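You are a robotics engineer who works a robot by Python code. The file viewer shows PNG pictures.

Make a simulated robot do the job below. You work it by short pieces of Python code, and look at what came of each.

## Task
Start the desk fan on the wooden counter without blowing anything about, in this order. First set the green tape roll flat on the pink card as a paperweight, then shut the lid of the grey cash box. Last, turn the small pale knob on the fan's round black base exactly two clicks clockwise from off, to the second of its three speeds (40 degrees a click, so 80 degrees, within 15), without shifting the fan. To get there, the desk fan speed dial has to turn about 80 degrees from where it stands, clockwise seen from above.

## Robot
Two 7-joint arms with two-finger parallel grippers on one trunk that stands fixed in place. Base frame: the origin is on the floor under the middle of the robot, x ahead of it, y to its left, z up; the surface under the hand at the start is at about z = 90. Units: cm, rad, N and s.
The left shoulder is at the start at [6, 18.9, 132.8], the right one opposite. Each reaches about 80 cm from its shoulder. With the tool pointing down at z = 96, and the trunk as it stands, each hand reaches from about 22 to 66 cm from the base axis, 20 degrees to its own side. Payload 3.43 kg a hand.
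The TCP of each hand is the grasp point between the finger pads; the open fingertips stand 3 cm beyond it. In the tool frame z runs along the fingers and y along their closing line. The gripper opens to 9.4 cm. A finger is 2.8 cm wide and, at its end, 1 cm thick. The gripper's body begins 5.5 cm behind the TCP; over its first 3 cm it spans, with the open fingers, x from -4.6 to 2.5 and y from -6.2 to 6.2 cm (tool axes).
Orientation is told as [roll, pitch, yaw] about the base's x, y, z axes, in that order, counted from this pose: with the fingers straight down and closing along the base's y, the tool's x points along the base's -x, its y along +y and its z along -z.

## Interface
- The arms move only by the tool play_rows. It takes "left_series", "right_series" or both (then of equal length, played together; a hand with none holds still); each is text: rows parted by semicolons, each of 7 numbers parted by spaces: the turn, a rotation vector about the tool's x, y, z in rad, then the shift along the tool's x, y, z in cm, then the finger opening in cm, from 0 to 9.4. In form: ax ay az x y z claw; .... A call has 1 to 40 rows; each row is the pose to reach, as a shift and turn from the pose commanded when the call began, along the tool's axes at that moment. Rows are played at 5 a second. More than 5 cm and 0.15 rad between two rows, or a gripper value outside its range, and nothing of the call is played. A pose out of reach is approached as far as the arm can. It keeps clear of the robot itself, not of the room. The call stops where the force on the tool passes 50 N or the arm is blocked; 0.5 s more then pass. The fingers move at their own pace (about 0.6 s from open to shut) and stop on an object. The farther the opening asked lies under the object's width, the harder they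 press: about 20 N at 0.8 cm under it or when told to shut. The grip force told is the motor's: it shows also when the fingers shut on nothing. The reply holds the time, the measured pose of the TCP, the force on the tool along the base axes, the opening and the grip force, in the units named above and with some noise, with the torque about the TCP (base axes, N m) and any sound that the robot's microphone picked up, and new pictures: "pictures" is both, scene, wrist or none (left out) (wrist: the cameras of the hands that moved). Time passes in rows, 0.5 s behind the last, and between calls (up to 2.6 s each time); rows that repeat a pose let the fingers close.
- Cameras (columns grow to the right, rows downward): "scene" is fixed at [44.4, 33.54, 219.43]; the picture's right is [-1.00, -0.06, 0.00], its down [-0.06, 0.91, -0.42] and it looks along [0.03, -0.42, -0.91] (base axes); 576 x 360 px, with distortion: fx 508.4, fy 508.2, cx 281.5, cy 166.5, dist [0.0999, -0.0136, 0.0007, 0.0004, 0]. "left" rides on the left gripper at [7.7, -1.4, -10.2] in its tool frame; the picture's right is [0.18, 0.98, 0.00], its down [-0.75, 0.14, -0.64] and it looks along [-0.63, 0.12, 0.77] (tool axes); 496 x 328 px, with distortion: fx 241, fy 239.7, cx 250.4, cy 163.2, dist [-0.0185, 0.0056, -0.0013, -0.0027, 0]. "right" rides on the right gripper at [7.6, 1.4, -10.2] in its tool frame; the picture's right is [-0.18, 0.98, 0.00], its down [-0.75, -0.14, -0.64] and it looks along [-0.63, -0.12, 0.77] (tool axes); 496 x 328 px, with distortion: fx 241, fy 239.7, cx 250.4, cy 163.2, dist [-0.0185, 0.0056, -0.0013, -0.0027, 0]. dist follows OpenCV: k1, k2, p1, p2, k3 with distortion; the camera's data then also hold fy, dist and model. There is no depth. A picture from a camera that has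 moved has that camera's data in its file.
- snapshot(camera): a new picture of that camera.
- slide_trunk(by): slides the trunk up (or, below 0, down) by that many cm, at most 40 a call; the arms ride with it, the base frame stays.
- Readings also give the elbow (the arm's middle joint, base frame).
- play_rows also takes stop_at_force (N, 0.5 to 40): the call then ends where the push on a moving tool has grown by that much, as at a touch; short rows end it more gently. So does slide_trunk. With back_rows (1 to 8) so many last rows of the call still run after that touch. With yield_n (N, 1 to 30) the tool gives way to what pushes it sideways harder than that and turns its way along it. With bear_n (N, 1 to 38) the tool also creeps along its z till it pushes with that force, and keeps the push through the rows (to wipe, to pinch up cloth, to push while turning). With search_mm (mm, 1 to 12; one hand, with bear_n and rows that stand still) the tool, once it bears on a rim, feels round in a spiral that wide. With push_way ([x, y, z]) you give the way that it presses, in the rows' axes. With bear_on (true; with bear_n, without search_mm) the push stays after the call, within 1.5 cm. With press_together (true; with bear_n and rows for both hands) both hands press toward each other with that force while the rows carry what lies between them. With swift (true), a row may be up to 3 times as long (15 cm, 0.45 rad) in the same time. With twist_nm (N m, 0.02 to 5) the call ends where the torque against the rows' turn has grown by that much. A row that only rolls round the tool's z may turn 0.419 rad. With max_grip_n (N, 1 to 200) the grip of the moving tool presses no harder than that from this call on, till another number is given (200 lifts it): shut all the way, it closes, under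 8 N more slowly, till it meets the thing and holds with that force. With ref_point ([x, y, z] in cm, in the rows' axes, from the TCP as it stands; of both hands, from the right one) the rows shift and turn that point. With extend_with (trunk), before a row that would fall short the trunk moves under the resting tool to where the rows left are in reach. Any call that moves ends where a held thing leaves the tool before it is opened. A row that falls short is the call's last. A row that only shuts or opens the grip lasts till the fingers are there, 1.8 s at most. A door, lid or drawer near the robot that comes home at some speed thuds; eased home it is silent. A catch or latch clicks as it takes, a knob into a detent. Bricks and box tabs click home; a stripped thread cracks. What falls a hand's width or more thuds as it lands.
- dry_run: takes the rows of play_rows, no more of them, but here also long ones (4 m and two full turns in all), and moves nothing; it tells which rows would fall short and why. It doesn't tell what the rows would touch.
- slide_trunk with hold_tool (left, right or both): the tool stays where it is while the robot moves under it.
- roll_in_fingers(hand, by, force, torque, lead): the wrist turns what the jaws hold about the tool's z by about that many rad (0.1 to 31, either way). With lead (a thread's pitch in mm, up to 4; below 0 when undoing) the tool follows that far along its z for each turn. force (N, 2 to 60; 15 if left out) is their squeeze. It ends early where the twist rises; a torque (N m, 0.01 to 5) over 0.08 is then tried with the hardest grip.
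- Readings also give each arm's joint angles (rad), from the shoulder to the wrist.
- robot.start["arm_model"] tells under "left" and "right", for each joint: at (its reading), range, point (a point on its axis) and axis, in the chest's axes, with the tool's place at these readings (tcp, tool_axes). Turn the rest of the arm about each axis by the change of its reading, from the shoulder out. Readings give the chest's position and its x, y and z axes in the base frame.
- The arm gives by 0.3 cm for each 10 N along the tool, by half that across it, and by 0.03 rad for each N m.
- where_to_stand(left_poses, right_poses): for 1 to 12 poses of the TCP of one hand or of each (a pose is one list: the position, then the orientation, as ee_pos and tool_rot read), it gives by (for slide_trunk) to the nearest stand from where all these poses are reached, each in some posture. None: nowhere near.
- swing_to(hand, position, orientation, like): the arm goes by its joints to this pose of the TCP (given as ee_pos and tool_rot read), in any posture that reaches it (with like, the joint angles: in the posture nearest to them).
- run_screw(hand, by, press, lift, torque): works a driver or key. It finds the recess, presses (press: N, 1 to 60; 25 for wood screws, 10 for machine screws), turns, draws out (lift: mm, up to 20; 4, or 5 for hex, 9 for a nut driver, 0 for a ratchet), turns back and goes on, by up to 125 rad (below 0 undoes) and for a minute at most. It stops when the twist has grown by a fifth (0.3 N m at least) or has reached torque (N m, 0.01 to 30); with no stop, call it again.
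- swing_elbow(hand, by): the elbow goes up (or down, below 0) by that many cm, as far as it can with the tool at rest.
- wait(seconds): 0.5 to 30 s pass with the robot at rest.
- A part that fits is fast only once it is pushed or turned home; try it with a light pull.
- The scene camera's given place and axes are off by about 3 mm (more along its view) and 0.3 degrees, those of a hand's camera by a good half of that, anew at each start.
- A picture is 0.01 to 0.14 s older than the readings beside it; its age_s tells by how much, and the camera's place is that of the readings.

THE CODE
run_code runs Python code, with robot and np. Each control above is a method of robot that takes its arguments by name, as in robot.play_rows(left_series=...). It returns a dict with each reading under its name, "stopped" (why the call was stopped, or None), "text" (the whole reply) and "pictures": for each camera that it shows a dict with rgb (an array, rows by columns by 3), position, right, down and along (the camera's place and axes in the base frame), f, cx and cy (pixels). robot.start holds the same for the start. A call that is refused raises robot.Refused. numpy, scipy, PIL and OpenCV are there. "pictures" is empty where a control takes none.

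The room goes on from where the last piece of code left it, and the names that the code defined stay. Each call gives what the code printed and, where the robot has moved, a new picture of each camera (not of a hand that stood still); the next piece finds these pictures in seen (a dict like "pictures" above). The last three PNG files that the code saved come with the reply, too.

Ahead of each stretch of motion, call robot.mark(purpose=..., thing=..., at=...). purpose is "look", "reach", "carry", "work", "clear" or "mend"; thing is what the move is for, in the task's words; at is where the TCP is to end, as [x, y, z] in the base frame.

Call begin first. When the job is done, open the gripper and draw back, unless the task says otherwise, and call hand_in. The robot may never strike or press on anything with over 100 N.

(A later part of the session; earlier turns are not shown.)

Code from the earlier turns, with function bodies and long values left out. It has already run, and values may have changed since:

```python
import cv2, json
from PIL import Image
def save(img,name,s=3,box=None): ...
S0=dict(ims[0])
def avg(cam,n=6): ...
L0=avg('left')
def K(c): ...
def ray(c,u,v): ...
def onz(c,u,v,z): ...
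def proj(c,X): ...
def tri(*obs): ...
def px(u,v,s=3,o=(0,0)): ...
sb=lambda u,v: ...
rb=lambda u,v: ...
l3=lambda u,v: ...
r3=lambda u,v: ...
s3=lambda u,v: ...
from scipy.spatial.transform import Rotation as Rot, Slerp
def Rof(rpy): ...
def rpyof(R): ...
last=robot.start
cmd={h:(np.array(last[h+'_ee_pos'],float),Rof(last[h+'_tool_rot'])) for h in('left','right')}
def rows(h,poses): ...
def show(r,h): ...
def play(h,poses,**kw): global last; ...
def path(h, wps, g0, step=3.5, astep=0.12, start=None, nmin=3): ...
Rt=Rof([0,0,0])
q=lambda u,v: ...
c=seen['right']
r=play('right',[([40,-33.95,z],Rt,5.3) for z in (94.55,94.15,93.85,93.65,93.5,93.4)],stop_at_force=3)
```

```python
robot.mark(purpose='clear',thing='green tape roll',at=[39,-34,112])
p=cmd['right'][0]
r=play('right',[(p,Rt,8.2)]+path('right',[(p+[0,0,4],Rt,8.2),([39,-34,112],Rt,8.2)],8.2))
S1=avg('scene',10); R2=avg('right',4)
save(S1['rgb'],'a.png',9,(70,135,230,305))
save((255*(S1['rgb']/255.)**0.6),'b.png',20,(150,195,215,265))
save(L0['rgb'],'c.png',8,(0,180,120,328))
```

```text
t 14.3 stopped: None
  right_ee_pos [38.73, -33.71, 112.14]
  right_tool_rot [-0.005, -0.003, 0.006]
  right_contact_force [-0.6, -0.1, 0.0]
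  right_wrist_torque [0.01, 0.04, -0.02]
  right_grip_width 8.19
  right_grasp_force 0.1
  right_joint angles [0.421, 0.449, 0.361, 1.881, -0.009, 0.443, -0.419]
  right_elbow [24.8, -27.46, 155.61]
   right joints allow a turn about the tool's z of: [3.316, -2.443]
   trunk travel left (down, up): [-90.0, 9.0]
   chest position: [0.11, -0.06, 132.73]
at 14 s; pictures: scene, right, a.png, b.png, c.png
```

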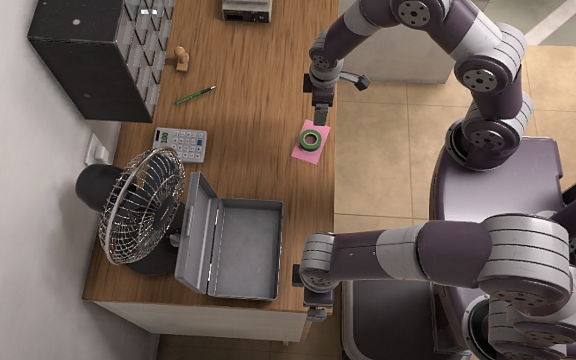

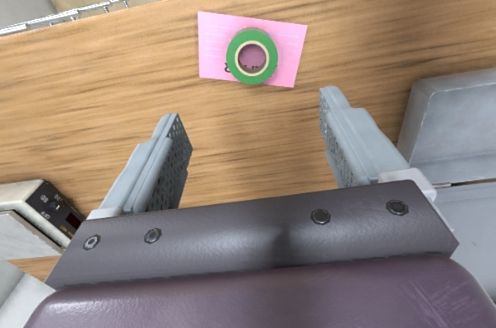

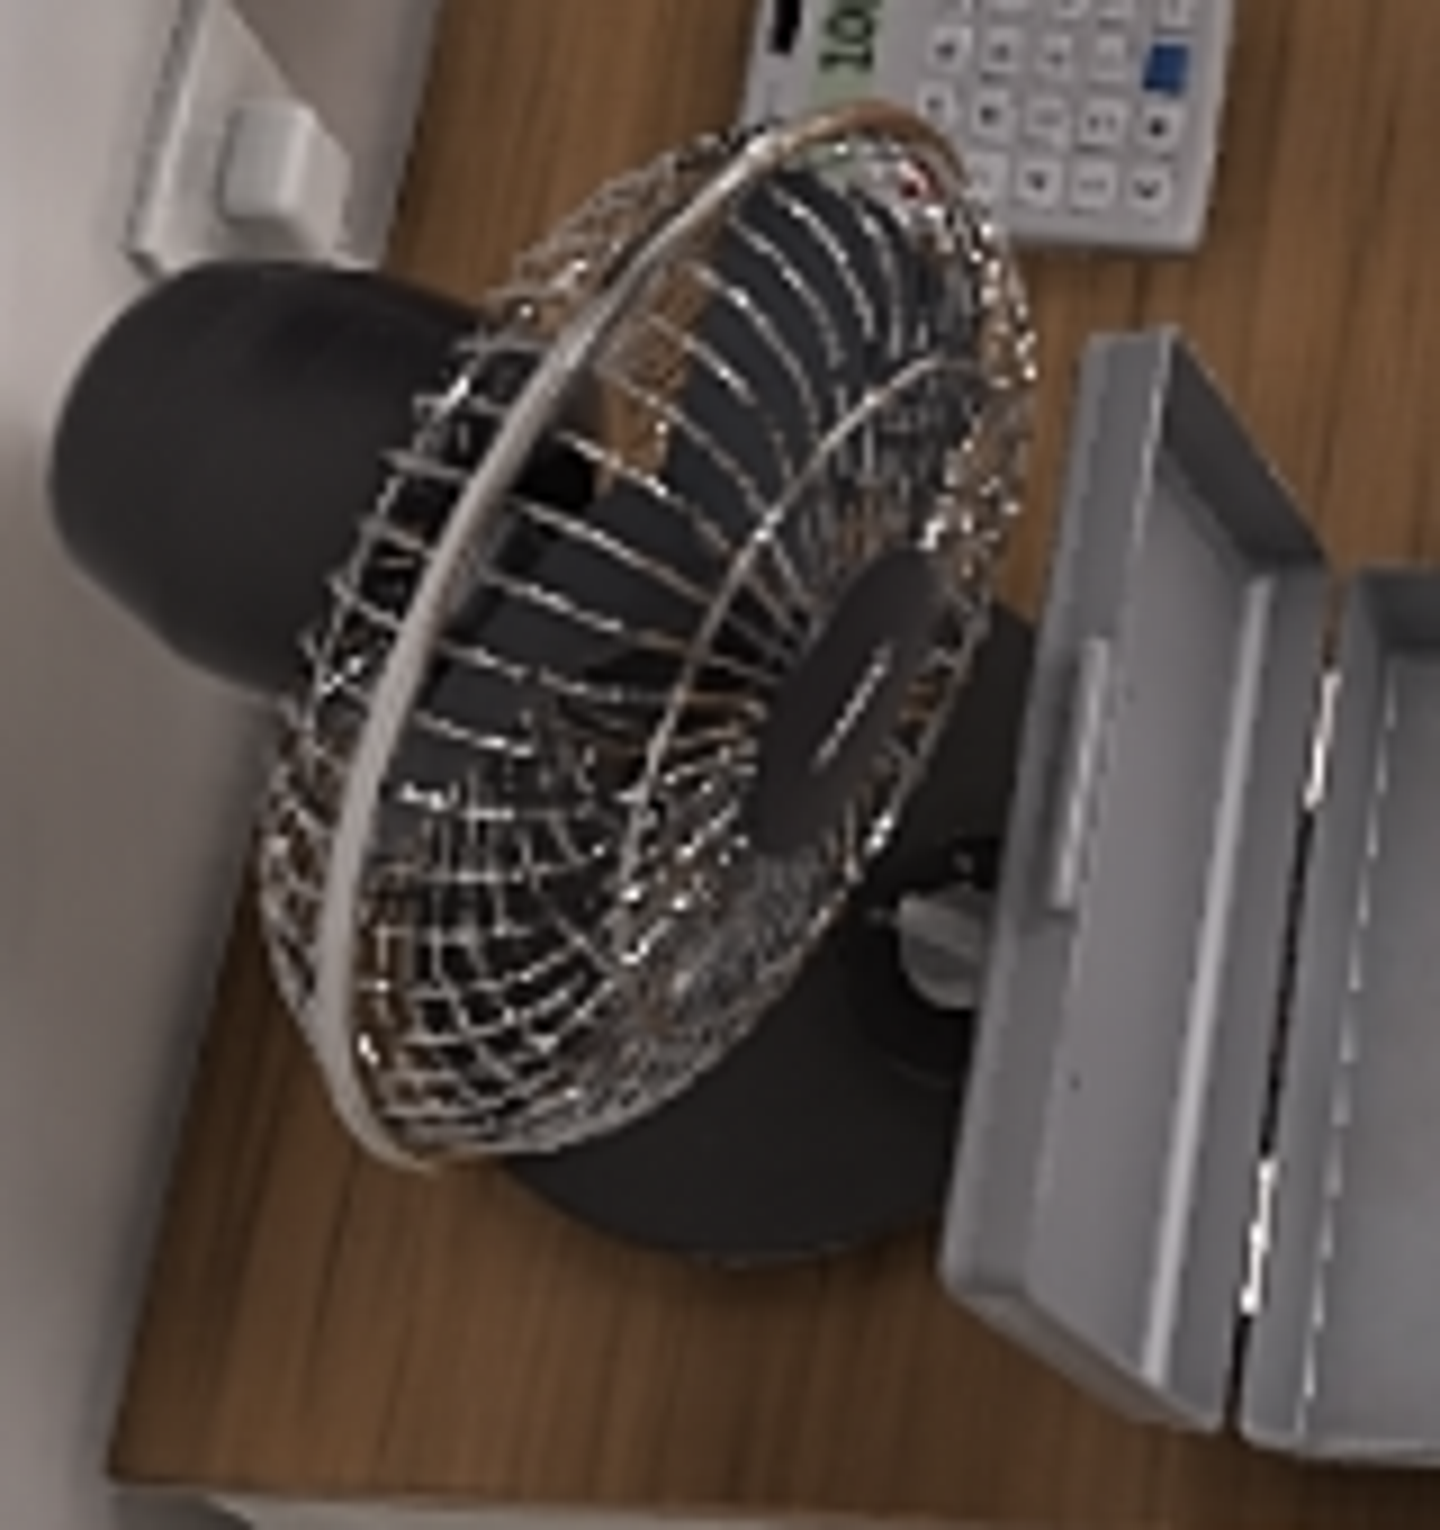

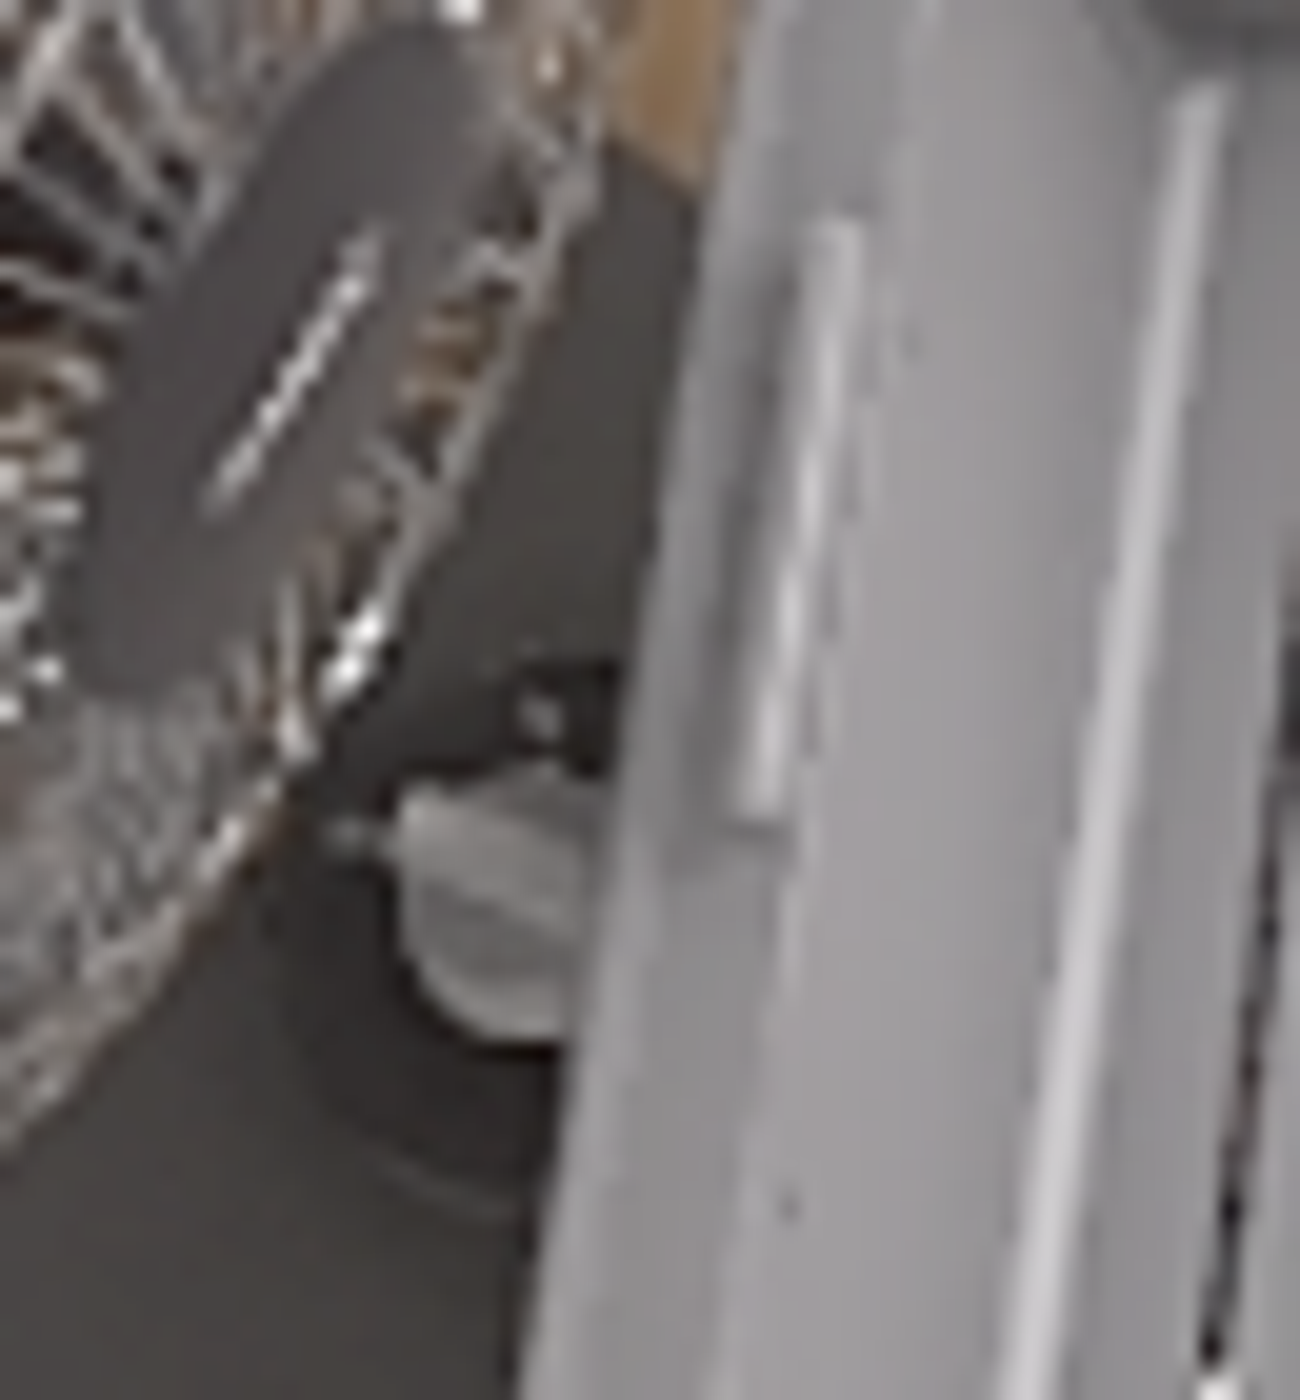

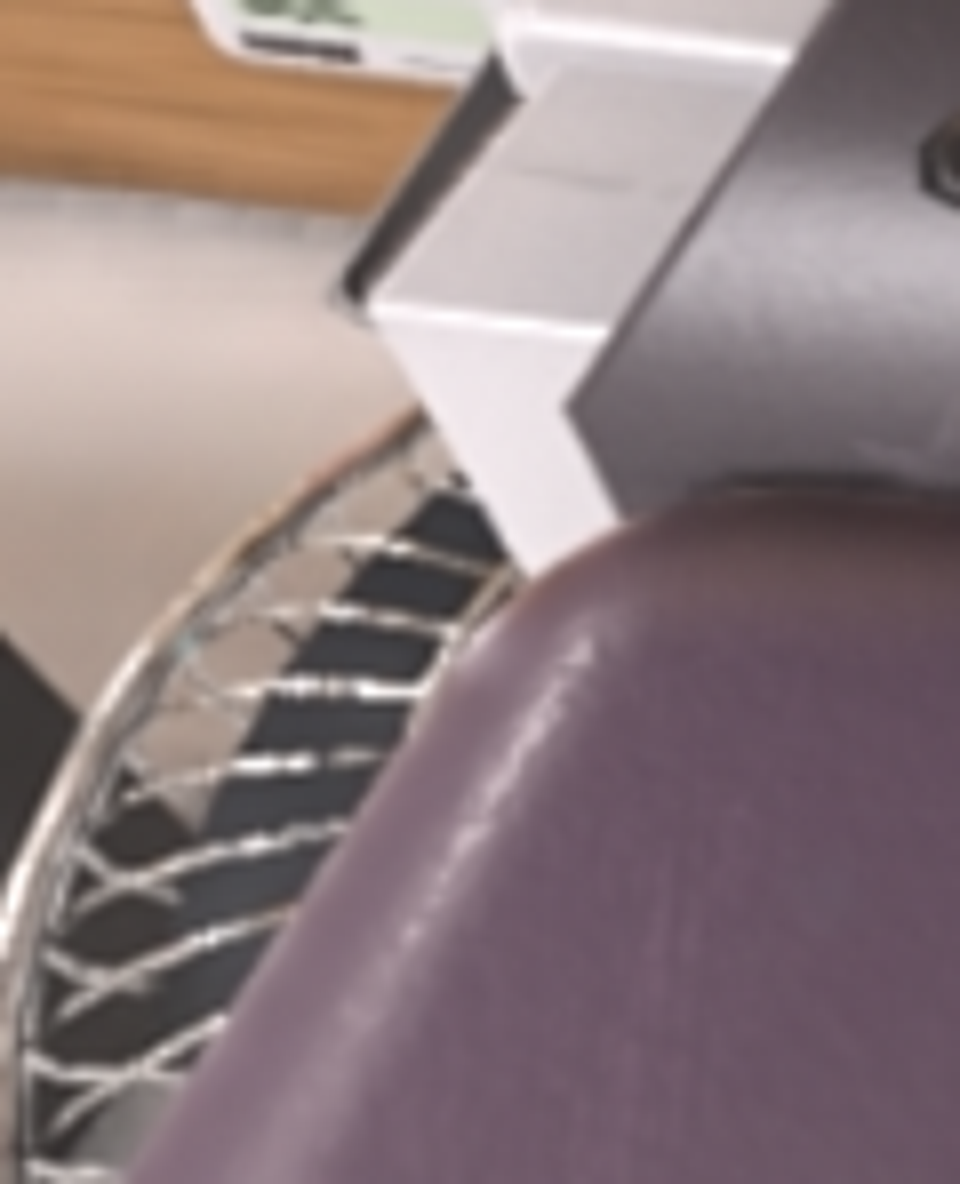

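```python
from scipy.optimize import least_squares
# small correction of the scene camera from hand-camera points
cor=[(sb(1277,432),[46.78,-13.2,95.3]),(sb(1243,1015),[46.6,11.24,95.4]),(sb(899,411),[62.89,-13.26,95.3]),(sb(830,988),[62.8,11.27,95.4]),(s3(874,467),[45.35,-28.9,90.3]),(s3(950,493),[38.02,-26.78,90.3]),(sb(1469,583),[38.0,-7.94,92]),(sb(777,75),[71.12,-31,91.4])]
def adj(c,x):
    d=dict(c);Rm=Rot.from_rotvec(x[:3]).as_matrix()
    for k in['right','down','along']: d[k]=Rm@c[k]
    d['position']=c['position']+x[3:];return d
f=lambda x:np.r_[np.concatenate([(proj(adj(S0,x),X)[0]-o[1:])/0.7 for o,X in cor]),x[:3]/0.005,x[3:]/[.3,.3,.6]]
sx=least_squares(f,np.zeros(6)); print(sx.x*[57,57,57,1,1,1],sx.fun)
SC=adj(S1,sx.x)
sa=lambda u,v:(SC,*px(u,v,9,(70,135)))
lc=lambda u,v:(L0,*px(u,v,8,(0,180)))
ringobs=[sa(*p) for p in [(940,150),(870,112),(760,155),(650,255),(560,370),(470,520),(400,680),(350,860),(337,1000),(355,1120),(420,1165)]]+[lc(*p) for p in [(400,420),(300,495),(210,580),(120,690),(45,830),(8,950)]]
def circ(x,n=720):
    t=np.linspace(0,2*np.pi,n);Rm=Rot.from_euler('ZY',[x[4],x[5]]).as_matrix()
    return x[:3]+x[3]*(np.outer(np.cos(t),Rm[:,1])+np.outer(np.sin(t),Rm[:,2]))
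def fr(x):
    C=circ(x,4000);return np.r_[[np.min(np.linalg.norm(proj(o[0],C)-o[1:],axis=1)) for o in ringobs],x[5]*3]
s=least_squares(fr,[78,-4,114,12,-.35,0],diff_step=1e-3);print(s.x,s.fun)
ring=s.x; ax=Rot.from_euler('ZY',ring[4:]).as_matrix()[:,0]
for d in(3,4,5,6): print(d,ring[:3]-d*ax,proj(SC,ring[:3]-d*ax),px(855,708,9,(70,135)))
sz=lambda u,v:(SC,*px(u,v,20,(150,195)))
print('lid top left',tri((SC,*sb(675,890)[1:]),rb(1190,1362)))
for z in(111.5,112,113,113.5):
    print(z,'lip',onz(*sz(840,220),z),onz(*sz(760,815),z),'rim',onz(*sa(1170,330),z),onz(*sz(850,520),z),onz(*sa(1015,1295),z),'outer',onz(*sz(660,520),z))
print('base',[onz(*sa(*p),91) for p in[(500,1160),(620,1245),(750,1270),(940,1215),(1030,625)]])
```

```text
[ 0.18  0.15 -0.13 -0.08 -0.05 -0.87] [-0.57 -0.03 -0.41 -0.77  0.76 -0.48  0.52 -0.04 -0.74  0.71  0.07  0.22
  0.16  0.5   0.32  0.15  0.65  0.53 -0.44 -0.26 -0.17 -1.45]
[ 75.14  -2.72 115.98  13.27  -0.35   0.02] [0.55 0.12 0.02 0.1  0.01 0.15 0.11 0.09 0.23 0.6  0.31 0.26 0.18 0.08
 0.43 0.25 0.22 0.05]
3 [ 72.32  -1.7  116.03] [[158.78 210.69]] (164.55555555555554, 213.22222222222223)
4 [ 71.39  -1.36 116.05] [[162.94 212.43]] (164.55555555555554, 213.22222222222223)
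5 [ 70.45  -1.02 116.06] [[167.11 214.18]] (164.55555555555554, 213.22222222222223)
6 [ 69.51  -0.67 116.08] [[171.3  215.93]] (164.55555555555554, 213.22222222222223)
lid top left (array([ 66.08,  11.34, 112.09]), [0.08, 0.08])
111.5 lip [ 66.55  -4.89 111.5 ] [ 66.46   1.97 111.5 ] rim [ 65.87 -13.34 111.5 ] [ 65.96  -1.42 111.5 ] [ 66.19  11.26 111.5 ] outer [ 68.03  -1.3  111.5 ]
112 lip [ 66.45  -4.72 112.  ] [ 66.36   2.12 112.  ] rim [ 65.77 -13.12 112.  ] [ 65.86  -1.26 112.  ] [ 66.09  11.37 112.  ] outer [ 67.92  -1.13 112.  ]
113 lip [ 66.24  -4.36 113.  ] [ 66.15   2.41 113.  ] rim [ 65.57 -12.69 113.  ] [ 65.66  -0.93 113.  ] [ 65.89  11.58 113.  ] outer [ 67.7   -0.81 113.  ]
113.5 lip [ 66.14  -4.18 113.5 ] [ 66.05   2.56 113.5 ] rim [ 65.46 -12.47 113.5 ] [ 65.55  -0.77 113.5 ] [ 65.78  11.68 113.5 ] outer [ 67.59  -0.65 113.5 ]
base [array([85.16,  4.04, 91.  ]), array([81.42,  6.22, 91.  ]), array([77.74,  6.71, 91.  ]), array([72.78,  4.93, 91.  ]), array([ 72.85, -12.55,  91.  ])]
at 14 s; pictures: none, as the robot has not moved
```

```python
AM=robot.start['arm_model']
def fk(h,qj,chest=None,full=False):
    m=AM[h];T=np.eye(4);pts=[]
    for a,p,q0,qq in zip(m['axis'],m['point'],m['at'],qj):
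        a=np.array(a)/np.linalg.norm(a);p=np.array(p);pts.append((T@np.r_[p,1])[:3])
        M=np.eye(4);M[:3,:3]=Rot.from_rotvec(a*(qq-q0)).as_matrix();M[:3,3]=p-M[:3,:3]@p;T=T@M
    c=np.array(last['chest position'] if chest is None else chest)
    P_=(T@np.r_[m['tcp'],1])[:3]+c;R_=T[:3,:3]@np.array(m['tool_axes']).T
    return (P_,R_,np.array(pts)+c) if full else (P_,R_)
def ik(h,p,R,q0,chest=None,w=0.02):
    rg=np.array(AM[h]['range']);q0=np.clip(q0,rg[:,0]+1e-3,rg[:,1]-1e-3)
    def f(x):
        P_,R_=fk(h,x,chest);return np.r_[(P_-p)/10,Rot.from_matrix(R_.T@R).as_rotvec(),w*(x-q0)]
    s=least_squares(f,q0,bounds=(rg[:,0],rg[:,1]));return s.x,np.linalg.norm(s.fun[:6])
print(fk('right',last['right_joint angles'])[0])
H=np.array([63.3,95.4]);LU,LN,LIP=16.8,2.1,1.1
def lidpt(th,u,n):
    th=np.radians(th);return H+u*np.array([-np.cos(th),np.sin(th)])+n*np.array([np.sin(th),np.cos(th)])
def Rlid(a): return Rot.from_euler('y',-np.radians(a)).as_matrix()@Rof([0,0,-np.pi/2])
def lidpose(th,y=1.0,cu=0.0,cl=0.45,back=0):
    a=np.interp(th,[0,100],[55,25]);ar=np.radians(a)
    z=np.array([np.sin(ar),-np.cos(ar)]);w=np.array([np.cos(ar),np.sin(ar)])
    C=lidpt(th,LU,LN);Lp=lidpt(th,LU+LIP,0.1);Rm=lidpt(th,LU,0)
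    d=max(C@z+np.interp(th,[0,60],[0.5,1.6]),Lp@z+np.interp(th,[0,8,25],[0.8,1.0,1.8]))
    # part of the lid within the fingers' depth
    poly=np.array([lidpt(th,u,n) for u in np.linspace(8,LU,89) for n in(0,LN)]+[Lp,lidpt(th,LU+LIP,.5)])
    ins=poly[poly@z<=d]@w;hi,lo=ins.max()+cu,ins.min()-cl
    t=(d-3-back)*z+(hi+lo)/2*w
    return np.array([t[0],y,t[1]]),Rlid(a),hi-lo
print(Rlid(25))
img=np.full((1000,1100,3),255,np.uint8)
T2=lambda p:(int((p[0]-32)*24),int((129-p[1])*24))
def pl(ps_,c): cv2.polylines(img,[np.array([T2(p) for p in ps_])],True,c,1,cv2.LINE_AA)
pl([(46.6,90),(63.1,90),(63.1,95.4),(46.6,95.4)],(0,0,0));pl([(71,112),(71,120),(72,126),(75,129),(75,102.7),(72,106)],(0,0,0))
for th in(99,75,50,25,10,0):
    p,R,g=lidpose(th);print(th,p,round(g,2))
    pl([lidpt(th,*x) for x in[(.3,0),(LU,0),(LU,.1),(LU+LIP,.1),(LU+LIP,.5),(LU,.5),(LU,LN),(.3,LN)]],(0,0,255))
    F=lambda y,z:(p+R@[0,y,z])[[0,2]]
    for s_ in(1,-1): pl([F(s_*g/2,3),F(s_*(g/2+1),3),F(s_*(g/2+1.5),-5.5),F(s_*g/2,-5.5)],(255,0,0))
    pl([F(6.2,-5.5),F(6.2,-8.5),F(-6.2,-8.5),F(-6.2,-5.5)],(0,150,0))
save(img,'a.png',1)
pre=lidpose(99,cu=.8,cl=1,back=6)
ps=path('left',[pre],9.4)
print(len(ps),pre[0],robot.dry_run(left_series=rows('left',ps+[lidpose(t) for t in range(99,-1,-9)]))['text'])
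qj=np.array(last['left_joint angles'])
for p,R,g in ps+[lidpose(t) for t in range(99,-1,-9)]:
    qj,e=ik('left',p,R,qj)
    print(p,qj,round(e,3))
```

```text
[ 38.66 -33.65 112.22]
[[-0.    0.91  0.42]
 [ 1.    0.    0.  ]
 [-0.    0.42 -0.91]]
99 [ 65.58   1.   112.07] 4.04
75 [ 58.9    1.   112.51] 3.14
50 [ 52.12   1.   110.01] 2.55
25 [ 46.98   1.   104.68] 3.11
10 [ 44.92   1.   100.72] 3.3
0 [44.32  1.   97.79] 3.41
16 [ 63.12   1.   117.54] every row is in reach
[ 39.67  13.49 123.54] [-0.16  0.25  0.13  2.01 -0.01  0.74  0.13] 0.0
[ 40.82  12.88 123.25] [-0.19  0.28  0.13  1.98 -0.04  0.73  0.1 ] 0.0
[ 42.53  11.96 122.81] [-0.22  0.33  0.13  1.93 -0.08  0.72  0.05] 0.0
[ 44.25  11.05 122.37] [-0.24  0.38  0.12  1.88 -0.12  0.7   0.  ] 0.0
[ 45.96  10.14 121.93] [-0.27  0.42  0.12  1.83 -0.16  0.69 -0.06] 0.0
[ 47.68   9.22 121.5 ] [-0.29  0.47  0.11  1.78 -0.2   0.68 -0.12] 0.0
[ 49.4    8.31 121.06] [-0.3   0.51  0.11  1.73 -0.23  0.66 -0.19] 0.0
[ 51.11   7.39 120.62] [-0.32  0.56  0.1   1.68 -0.26  0.65 -0.26] 0.0
[ 52.83   6.48 120.18] [-0.33  0.61  0.09  1.62 -0.29  0.63 -0.34] 0.0
[ 54.54   5.57 119.74] [-0.34  0.66  0.08  1.57 -0.31  0.61 -0.43] 0.0
[ 56.26   4.65 119.3 ] [-0.34  0.71  0.07  1.51 -0.32  0.6  -0.53] 0.0
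[ 57.98   3.74 118.86] [-0.35  0.76  0.05  1.46 -0.33  0.58 -0.63] 0.0
[ 59.69   2.83 118.42] [-0.35  0.81  0.04  1.4  -0.32  0.57 -0.74] 0.0
[ 61.41   1.91 117.98] [-0.35  0.87  0.02  1.33 -0.31  0.56 -0.87] 0.0
[ 62.55   1.3  117.69] [-0.35  0.91  0.01  1.28 -0.29  0.55 -0.96] 0.0
[ 63.12   1.   117.54] [-0.35  0.93  0.    1.26 -0.29  0.55 -1.  ] 0.0
[ 65.58   1.   112.07] [-0.34  1.12 -0.01  1.1  -0.28  0.54 -1.02] 0.0
[ 63.12   1.   112.58] [-0.36  0.97  0.08  1.27 -0.44  0.39 -0.84] 0.001
[ 60.6    1.   112.68] [-0.38  0.81  0.26  1.35 -0.72  0.29 -0.54] 0.001
[ 58.06   1.   112.35] [-0.41  0.59  0.61  1.26 -1.03  0.26 -0.2 ] 0.002
[ 55.58   1.   111.62] [-0.44  0.39  0.98  1.12 -1.27  0.27  0.05] 0.001
[ 53.16   1.   110.58] [-0.48  0.22  1.29  0.98 -1.44  0.3   0.25] 0.001
[ 50.87   1.   109.2 ] [-0.52  0.09  1.55  0.86 -1.59  0.33  0.43] 0.001
[ 48.79   1.   107.45] [-0.56  0.05  1.66  0.86 -1.85  0.39  0.72] 0.001
[ 47.25   1.   105.22] [-0.6   0.12  1.66  0.91 -2.1   0.49  1.02] 0.001
[ 45.89   1.   102.9 ] [-0.63  0.21  1.66  0.92 -2.23  0.61  1.2 ] 0.0
[ 44.81   1.   100.43] [-0.67  0.34  1.66  0.88 -2.3   0.71  1.32] 0.0
[44.32  1.   97.79] [-0.69  0.49  1.66  0.78 -2.33  0.8   1.38] 0.0
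at 14 s; pictures: scene, a.png
```

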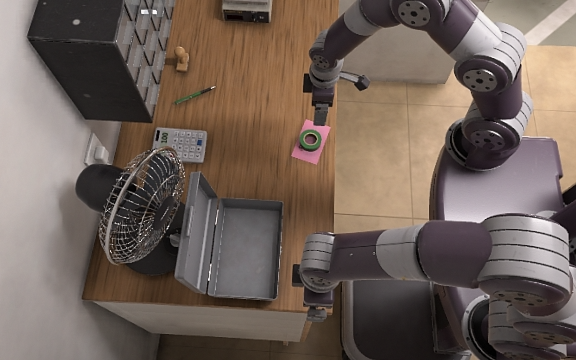

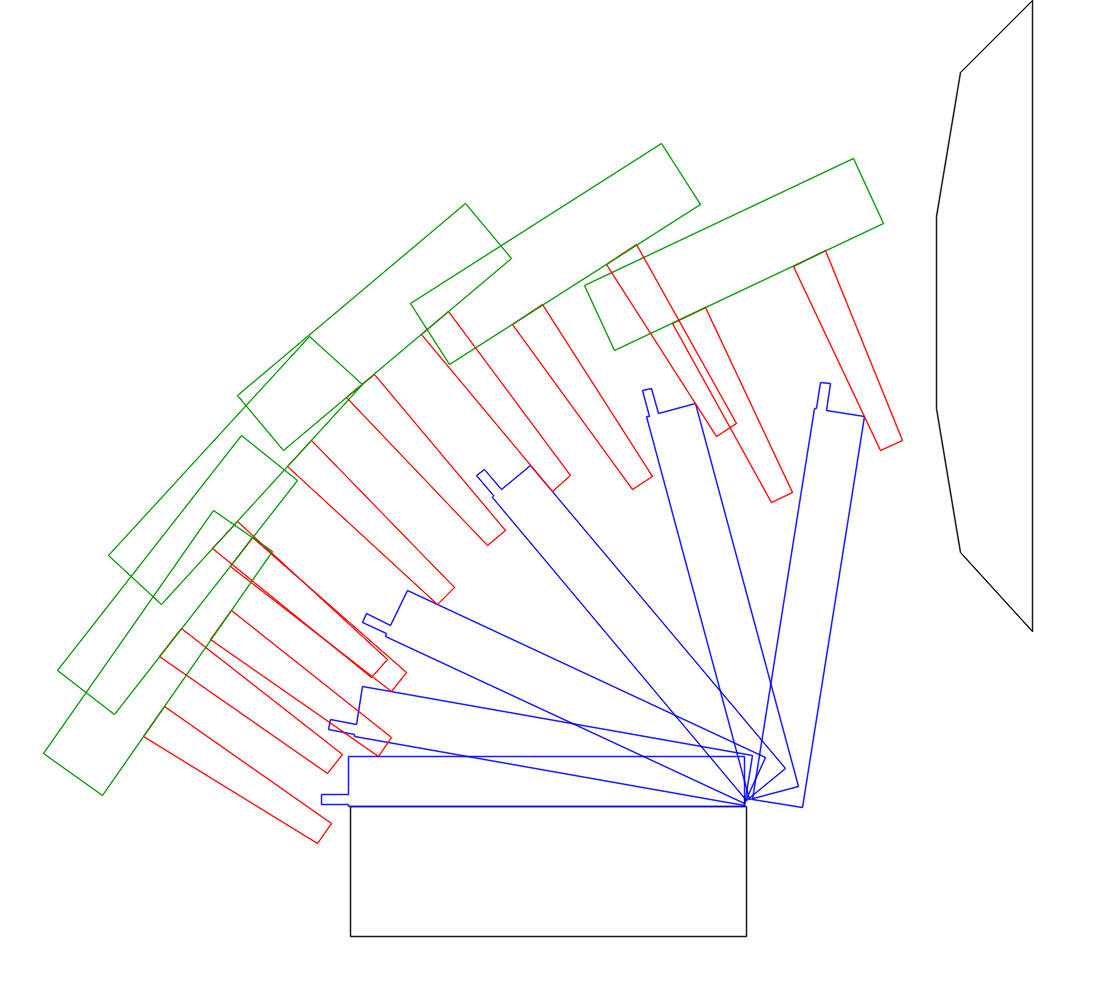

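```python
pre=lidpose(99,cu=.8,cl=.9,back=5.5)
robot.mark(purpose='reach',thing='lid of the grey cash box',at=[65.6,1.0,112.1])
r=play('left',path('left',[pre],9.4))
L1=avg('left',6);save(L1['rgb'],'a.png',3)
```

```text
t 18.5 stopped: None
  left_ee_pos [63.32, 1.03, 117.34]
  left_tool_rot [0.441, -0.005, -1.568]
  left_contact_force [0.6, -0.2, -0.2]
  left_wrist_torque [0.03, -0.03, 0.03]
  left_grip_width 5.3
  left_grasp_force 0.1
  left_joint angles [-0.351, 0.915, 0.031, 1.253, -0.286, 0.541, -1.0]
  left_elbow [31.56, 9.55, 148.83]
   left joints allow a turn about the tool's z of: [1.92, -4.014]
   trunk travel left (down, up): [-90.0, 9.0]
   chest position: [0.23, -0.14, 132.73]
at 19 s; pictures: scene, left, a.png
```

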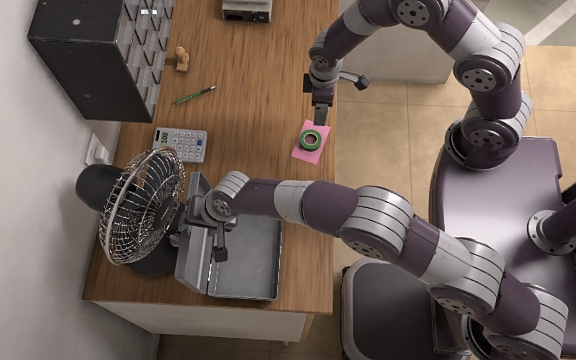

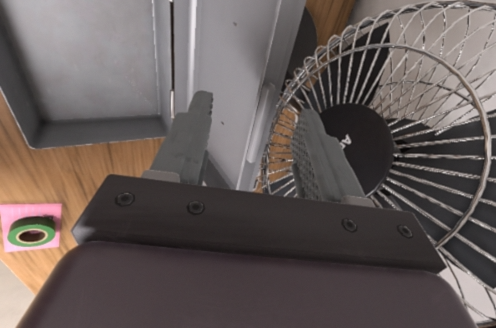

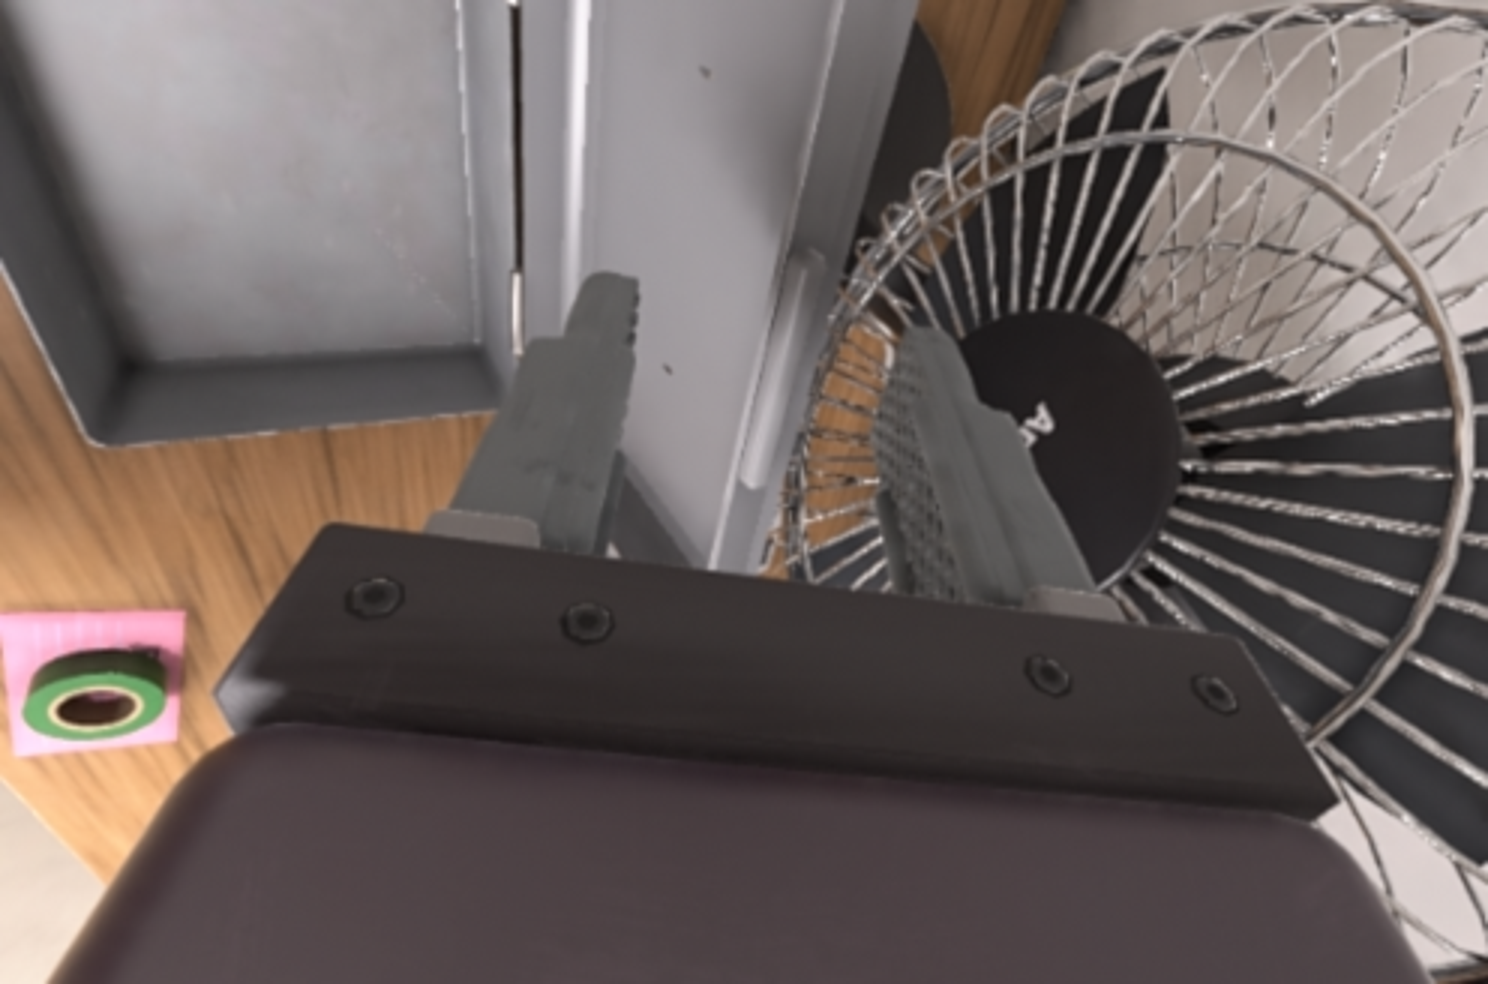

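```python
l1=lambda u,v:(L1,*px(u,v))
print('lip',tri(l1(805,258),sz(760,815)),tri(l1(752,485),sz(840,220)))
print('specks',tri(l1(705,72),sz(790,1203)),tri(l1(667,369),sz(910,340)))
def ony(c,u,v,y):
    o,d=ray(c,u,v);return o+d*(y-o[1])/d[1]
def line2(o1,o2):
    (a,d),(b,e)=ray(*o1),ray(*o2);t=np.linalg.solve(np.array([d[[0,2]],-e[[0,2]]]).T,(b-a)[[0,2]]);return a+t[0]*d
print('rim',line2(l1(782,245),sz(850,520)),line2(l1(782,245),rb(1190,1362)),'outer',onz(*l1(865,200),111.7))
print('hinge',tri(l1(517,355),rb(216,995),sa(1332,675)),tri(l3(607,469),sa(1250,1312)),tri(l3(547,461),sa(1268,1160),l1(514,3)))
print('FR',tri(l1(95,445),rb(103,570),q(629,606)))
def overlay(c,lines,name,s=3,box=None,gam=1):
    im=Image.fromarray((255*(c['rgb']/255.)**gam).astype(np.uint8))
    o=np.array(box[:2]) if box else np.zeros(2)
    if box: im=im.crop(box)
    im=np.array(im.resize((int(im.width*s),int(im.height*s)),Image.BICUBIC))
    for L,col in lines:
        L=np.array(L);L=L[(L-c['position'])@c['along']>2]
        if len(L)<2: continue
        uv=(proj(c,L)-o+.5)*s-.5
        cv2.polylines(im,[np.clip(uv,-5000,5000).round().astype(np.int32)],False,col,1,cv2.LINE_AA)
    Image.fromarray(im).save(name)
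def yl(p,y0,y1): return [[p[0],y,p[1]] for y in np.linspace(y0,y1,10)]
Ls=[(yl(lidpt(99,LU,0),-13,11),(255,0,0)),(yl(lidpt(99,LU,LN),-13,11),(255,0,0)),(yl(lidpt(99,LU+LIP,.1),-4.4,2.4),(0,255,0)),(yl(lidpt(99,LU+LIP,.5),-4.4,2.4),(0,255,0)),(yl(H,-13,11),(0,0,255)),(circ(ring),(0,255,255)),(circ(np.r_[ring[:3]-4.4*ax,3.6,ring[4:]]),(0,255,255)),(circ(np.r_[ring[:3]-4*ax,8.2,ring[4:]]),(0,255,255))]
overlay(L1,Ls,'a.png');overlay(SC,Ls,'b.png',8,(70,135,230,305));save(L1['rgb'],'c.png',10,(220,60,310,190))
```

```text
lip (array([ 66.15,   2.53, 113.12]), [0.09, 0.09]) (array([ 66.42,  -4.37, 112.71]), [0.15, 0.15])
specks (array([ 66.81,   4.47, 105.15]), [0.1, 0.1]) (array([ 67.18,  -5.95, 104.19]), [0.18, 0.18])
rim [ 65.68   2.81 112.88] [ 66.28   2.39 111.92] outer [ 68.38   3.4  111.7 ]
hinge (array([63.29, -9.94, 95.72]), [0.24, 0.03, 0.22]) (array([63.27,  7.91, 94.89]), [0.01, 0.01]) (array([63.61,  3.77, 94.58]), [0.04, 0.26, 0.28])
FR (array([ 47.04, -13.31,  95.15]), [0.11, 0.17, 0.12])
at 19 s; pictures: a.png, b.png, c.png
```

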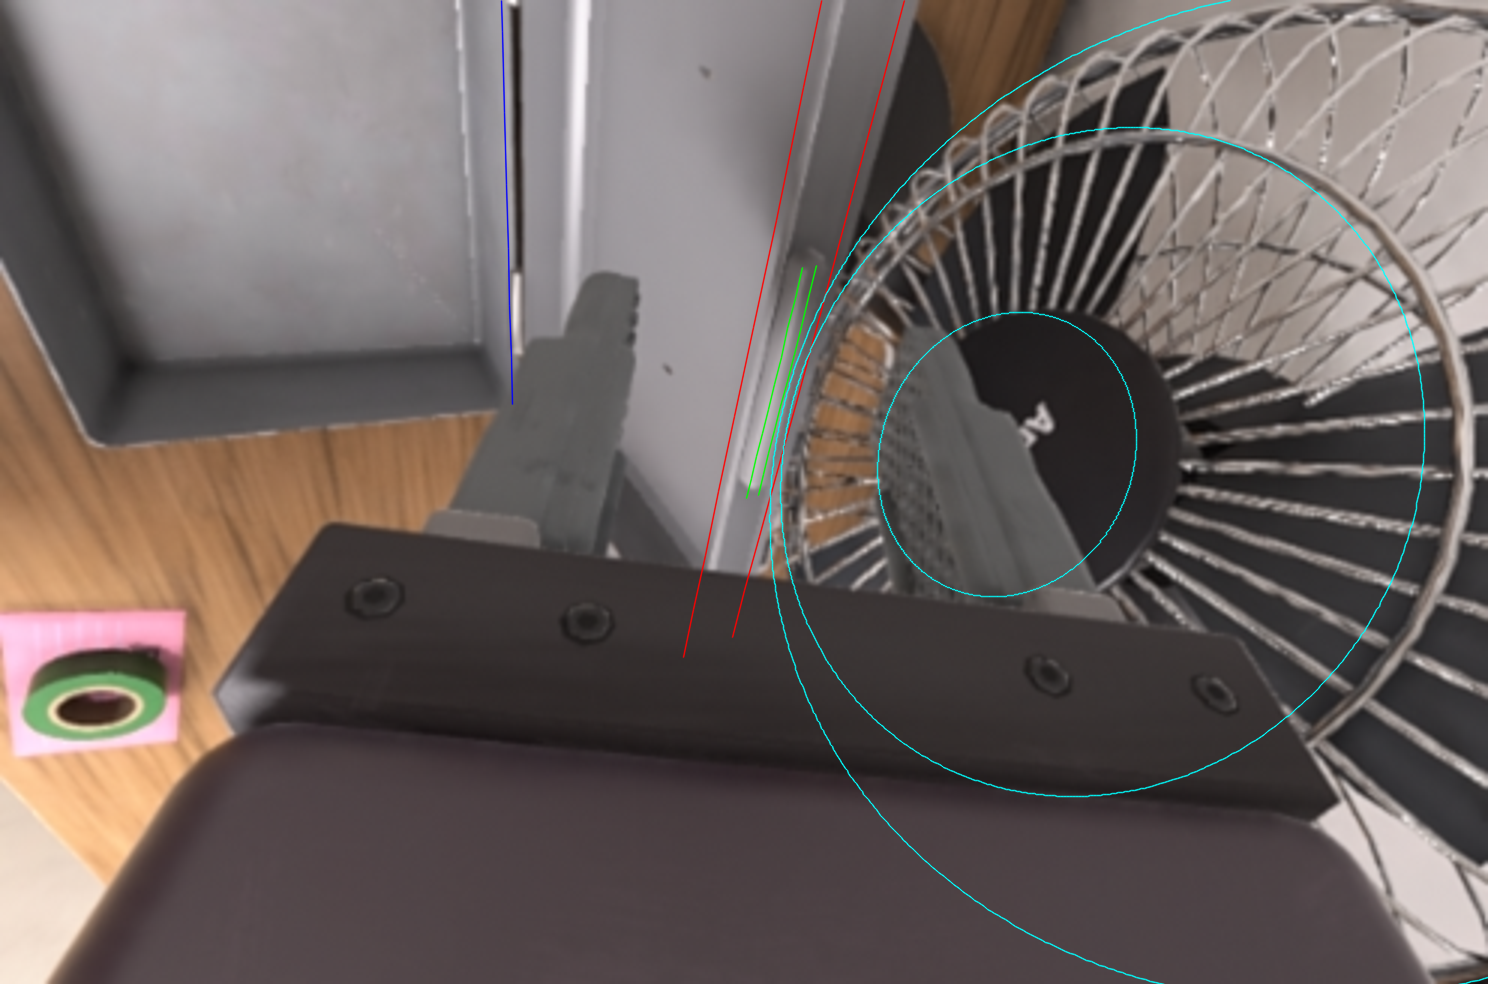

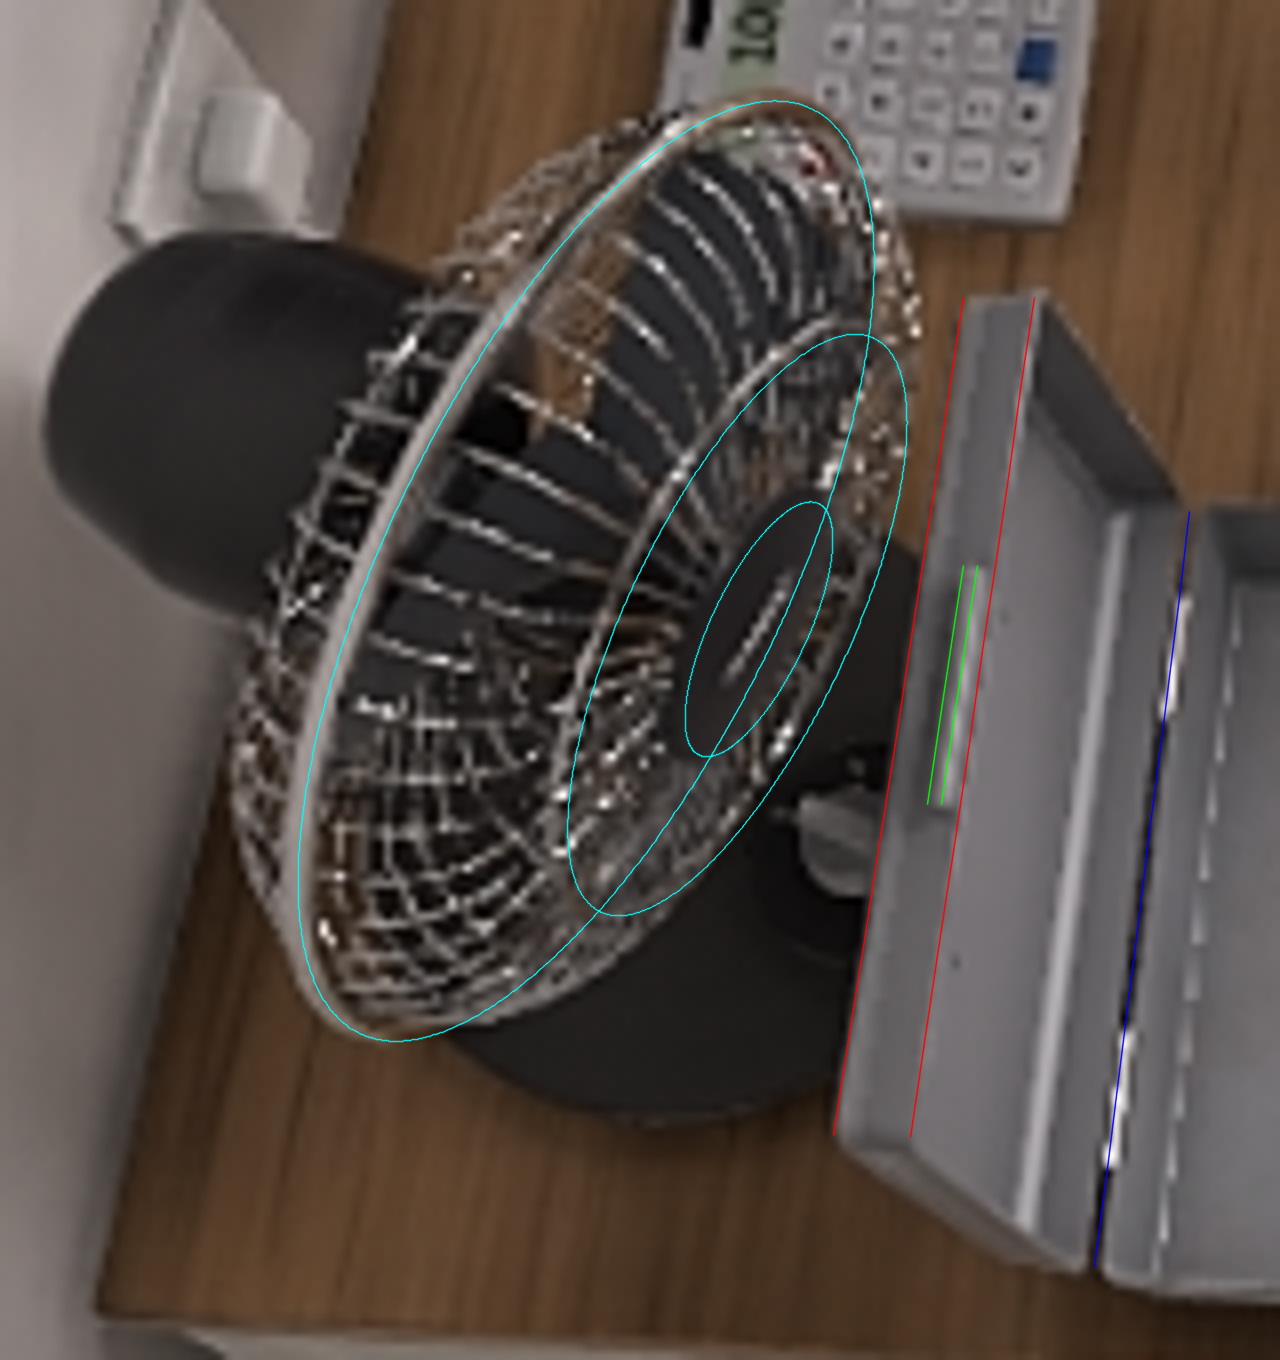

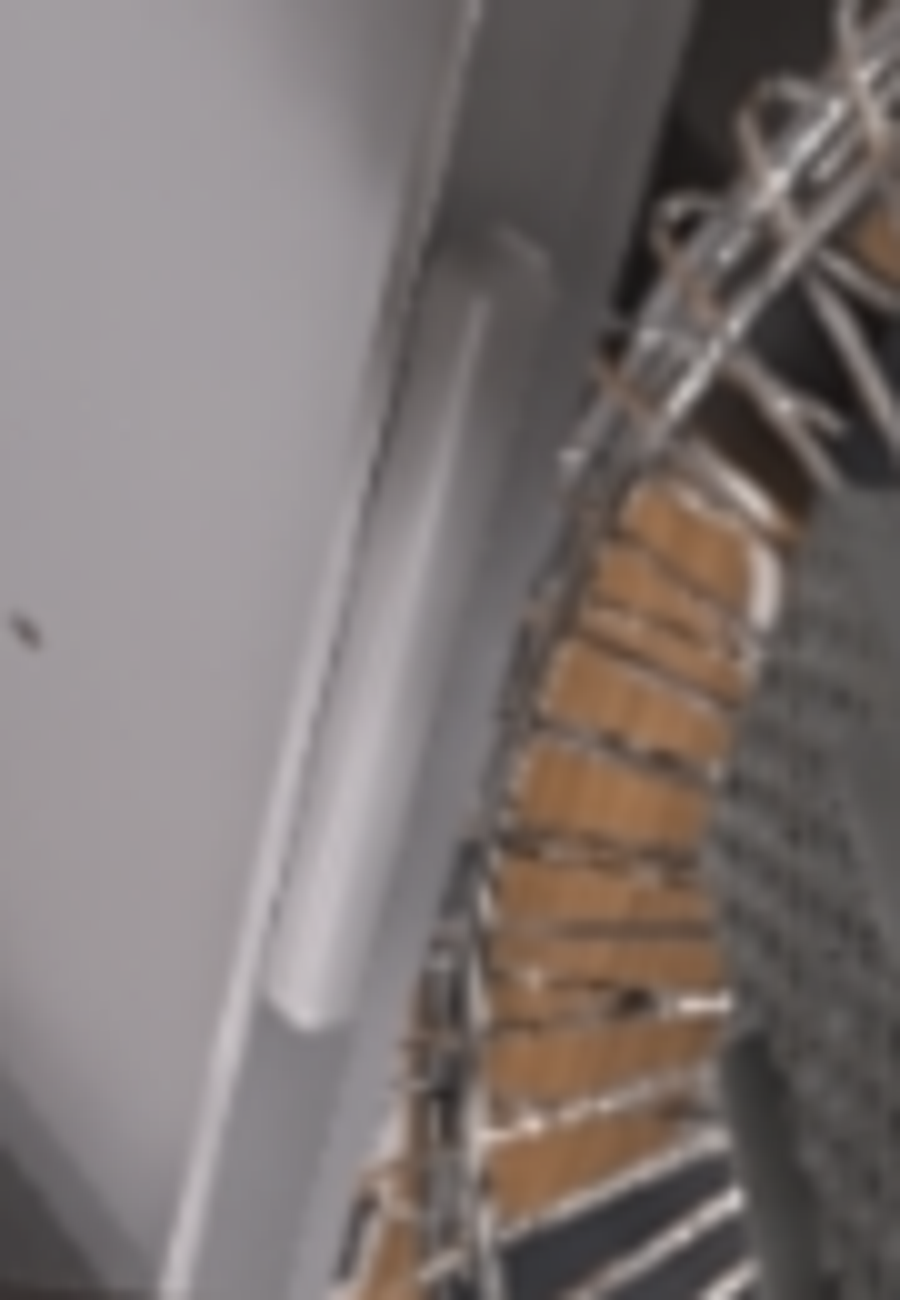

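```python
H=np.array([63.45,95.3]);LU,LN,LIP=16.8,2.2,1.0
def lidpose2(th,g,cu=None,cl=None,y=1.4,back=0):
    a=np.interp(th,[0,100],[52,25]);ar=np.radians(a)
    z=np.array([np.sin(ar),-np.cos(ar)]);w=np.array([np.cos(ar),np.sin(ar)])
    C=lidpt(th,LU,LN);Lp=lidpt(th,LU+LIP,0.1)
    d=max(C@z+np.interp(th,[0,60,80,99],[0.5,1.8,1.8,1.4]),Lp@z+np.interp(th,[0,8,25],[0.8,1.1,1.9]))
    poly=np.array([lidpt(th,u,n) for u in np.linspace(8,LU,177) for n in(0,LN)]+[Lp,lidpt(th,LU+LIP,.5)])
    ins=poly[poly@z<=d]@w;hi,lo=ins.max(),ins.min()
    mid=hi+cu-g/2 if cu is not None else lo-cl+g/2
    t=(d-3-back)*z+mid*w
    lidpose2.slack=g-(hi-lo)
    return np.array([t[0],y,t[1]]),Rlid(a),g
e=lidpose2(99.3,4.9,cu=.55);print(e[0],lidpose2.slack)
robot.mark(purpose='reach',thing='lid of the grey cash box',at=list(e[0]))
r=play('left',path('left',[e],5.3,step=2),stop_at_force=5)
if not r['stopped']:
    ps=[lidpose2(t,g,cu=0) for t,g in[(98,4.4),(94,4.0),(90,4.0),(85,3.6),(80,3.6),(75,3.6),(70,3.6),(66,3.6)]]
    robot.mark(purpose='work',thing='lid of the grey cash box',at=list(ps[-1][0]))
    r=play('left',ps,stop_at_force=10)
```

```text
[ 65.94   1.4  112.16] 1.2746895676506487
t 21.2 stopped: None
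  left_ee_pos [65.76, 1.38, 112.27]
  left_tool_rot [0.44, -0.004, -1.569]
  left_contact_force [0.7, 0.5, -0.8]
  left_wrist_torque [0.02, 0.0, -0.01]
  left_grip_width 5.02
  left_grasp_force 0.1
  left_joint angles [-0.33, 1.084, 0.021, 1.1, -0.272, 0.532, -1.031]
  left_elbow [34.14, 9.34, 144.07]
   left joints allow a turn about the tool's z of: [1.92, -4.014]
   trunk travel left (down, up): [-90.0, 9.0]
   chest position: [0.25, -0.14, 132.73]
t 25.5 stopped: None
  left_ee_pos [56.26, 1.38, 111.45]
  left_tool_rot [0.594, 0.001, -1.573]
  left_contact_force [0.5, -0.3, -0.5]
  left_wrist_torque [0.02, -0.02, 0.04]
  left_grip_width 3.62
  left_grasp_force 0.5
  left_joint angles [-0.422, 0.508, 0.721, 1.3, -1.328, 0.241, 0.103]
  left_elbow [27.89, 9.13, 148.57]
   left joints allow a turn about the tool's z of: [3.665, -3.665]
   trunk travel left (down, up): [-90.0, 9.0]
   chest position: [0.2, -0.09, 132.79]
at 26 s; pictures: scene, left
```

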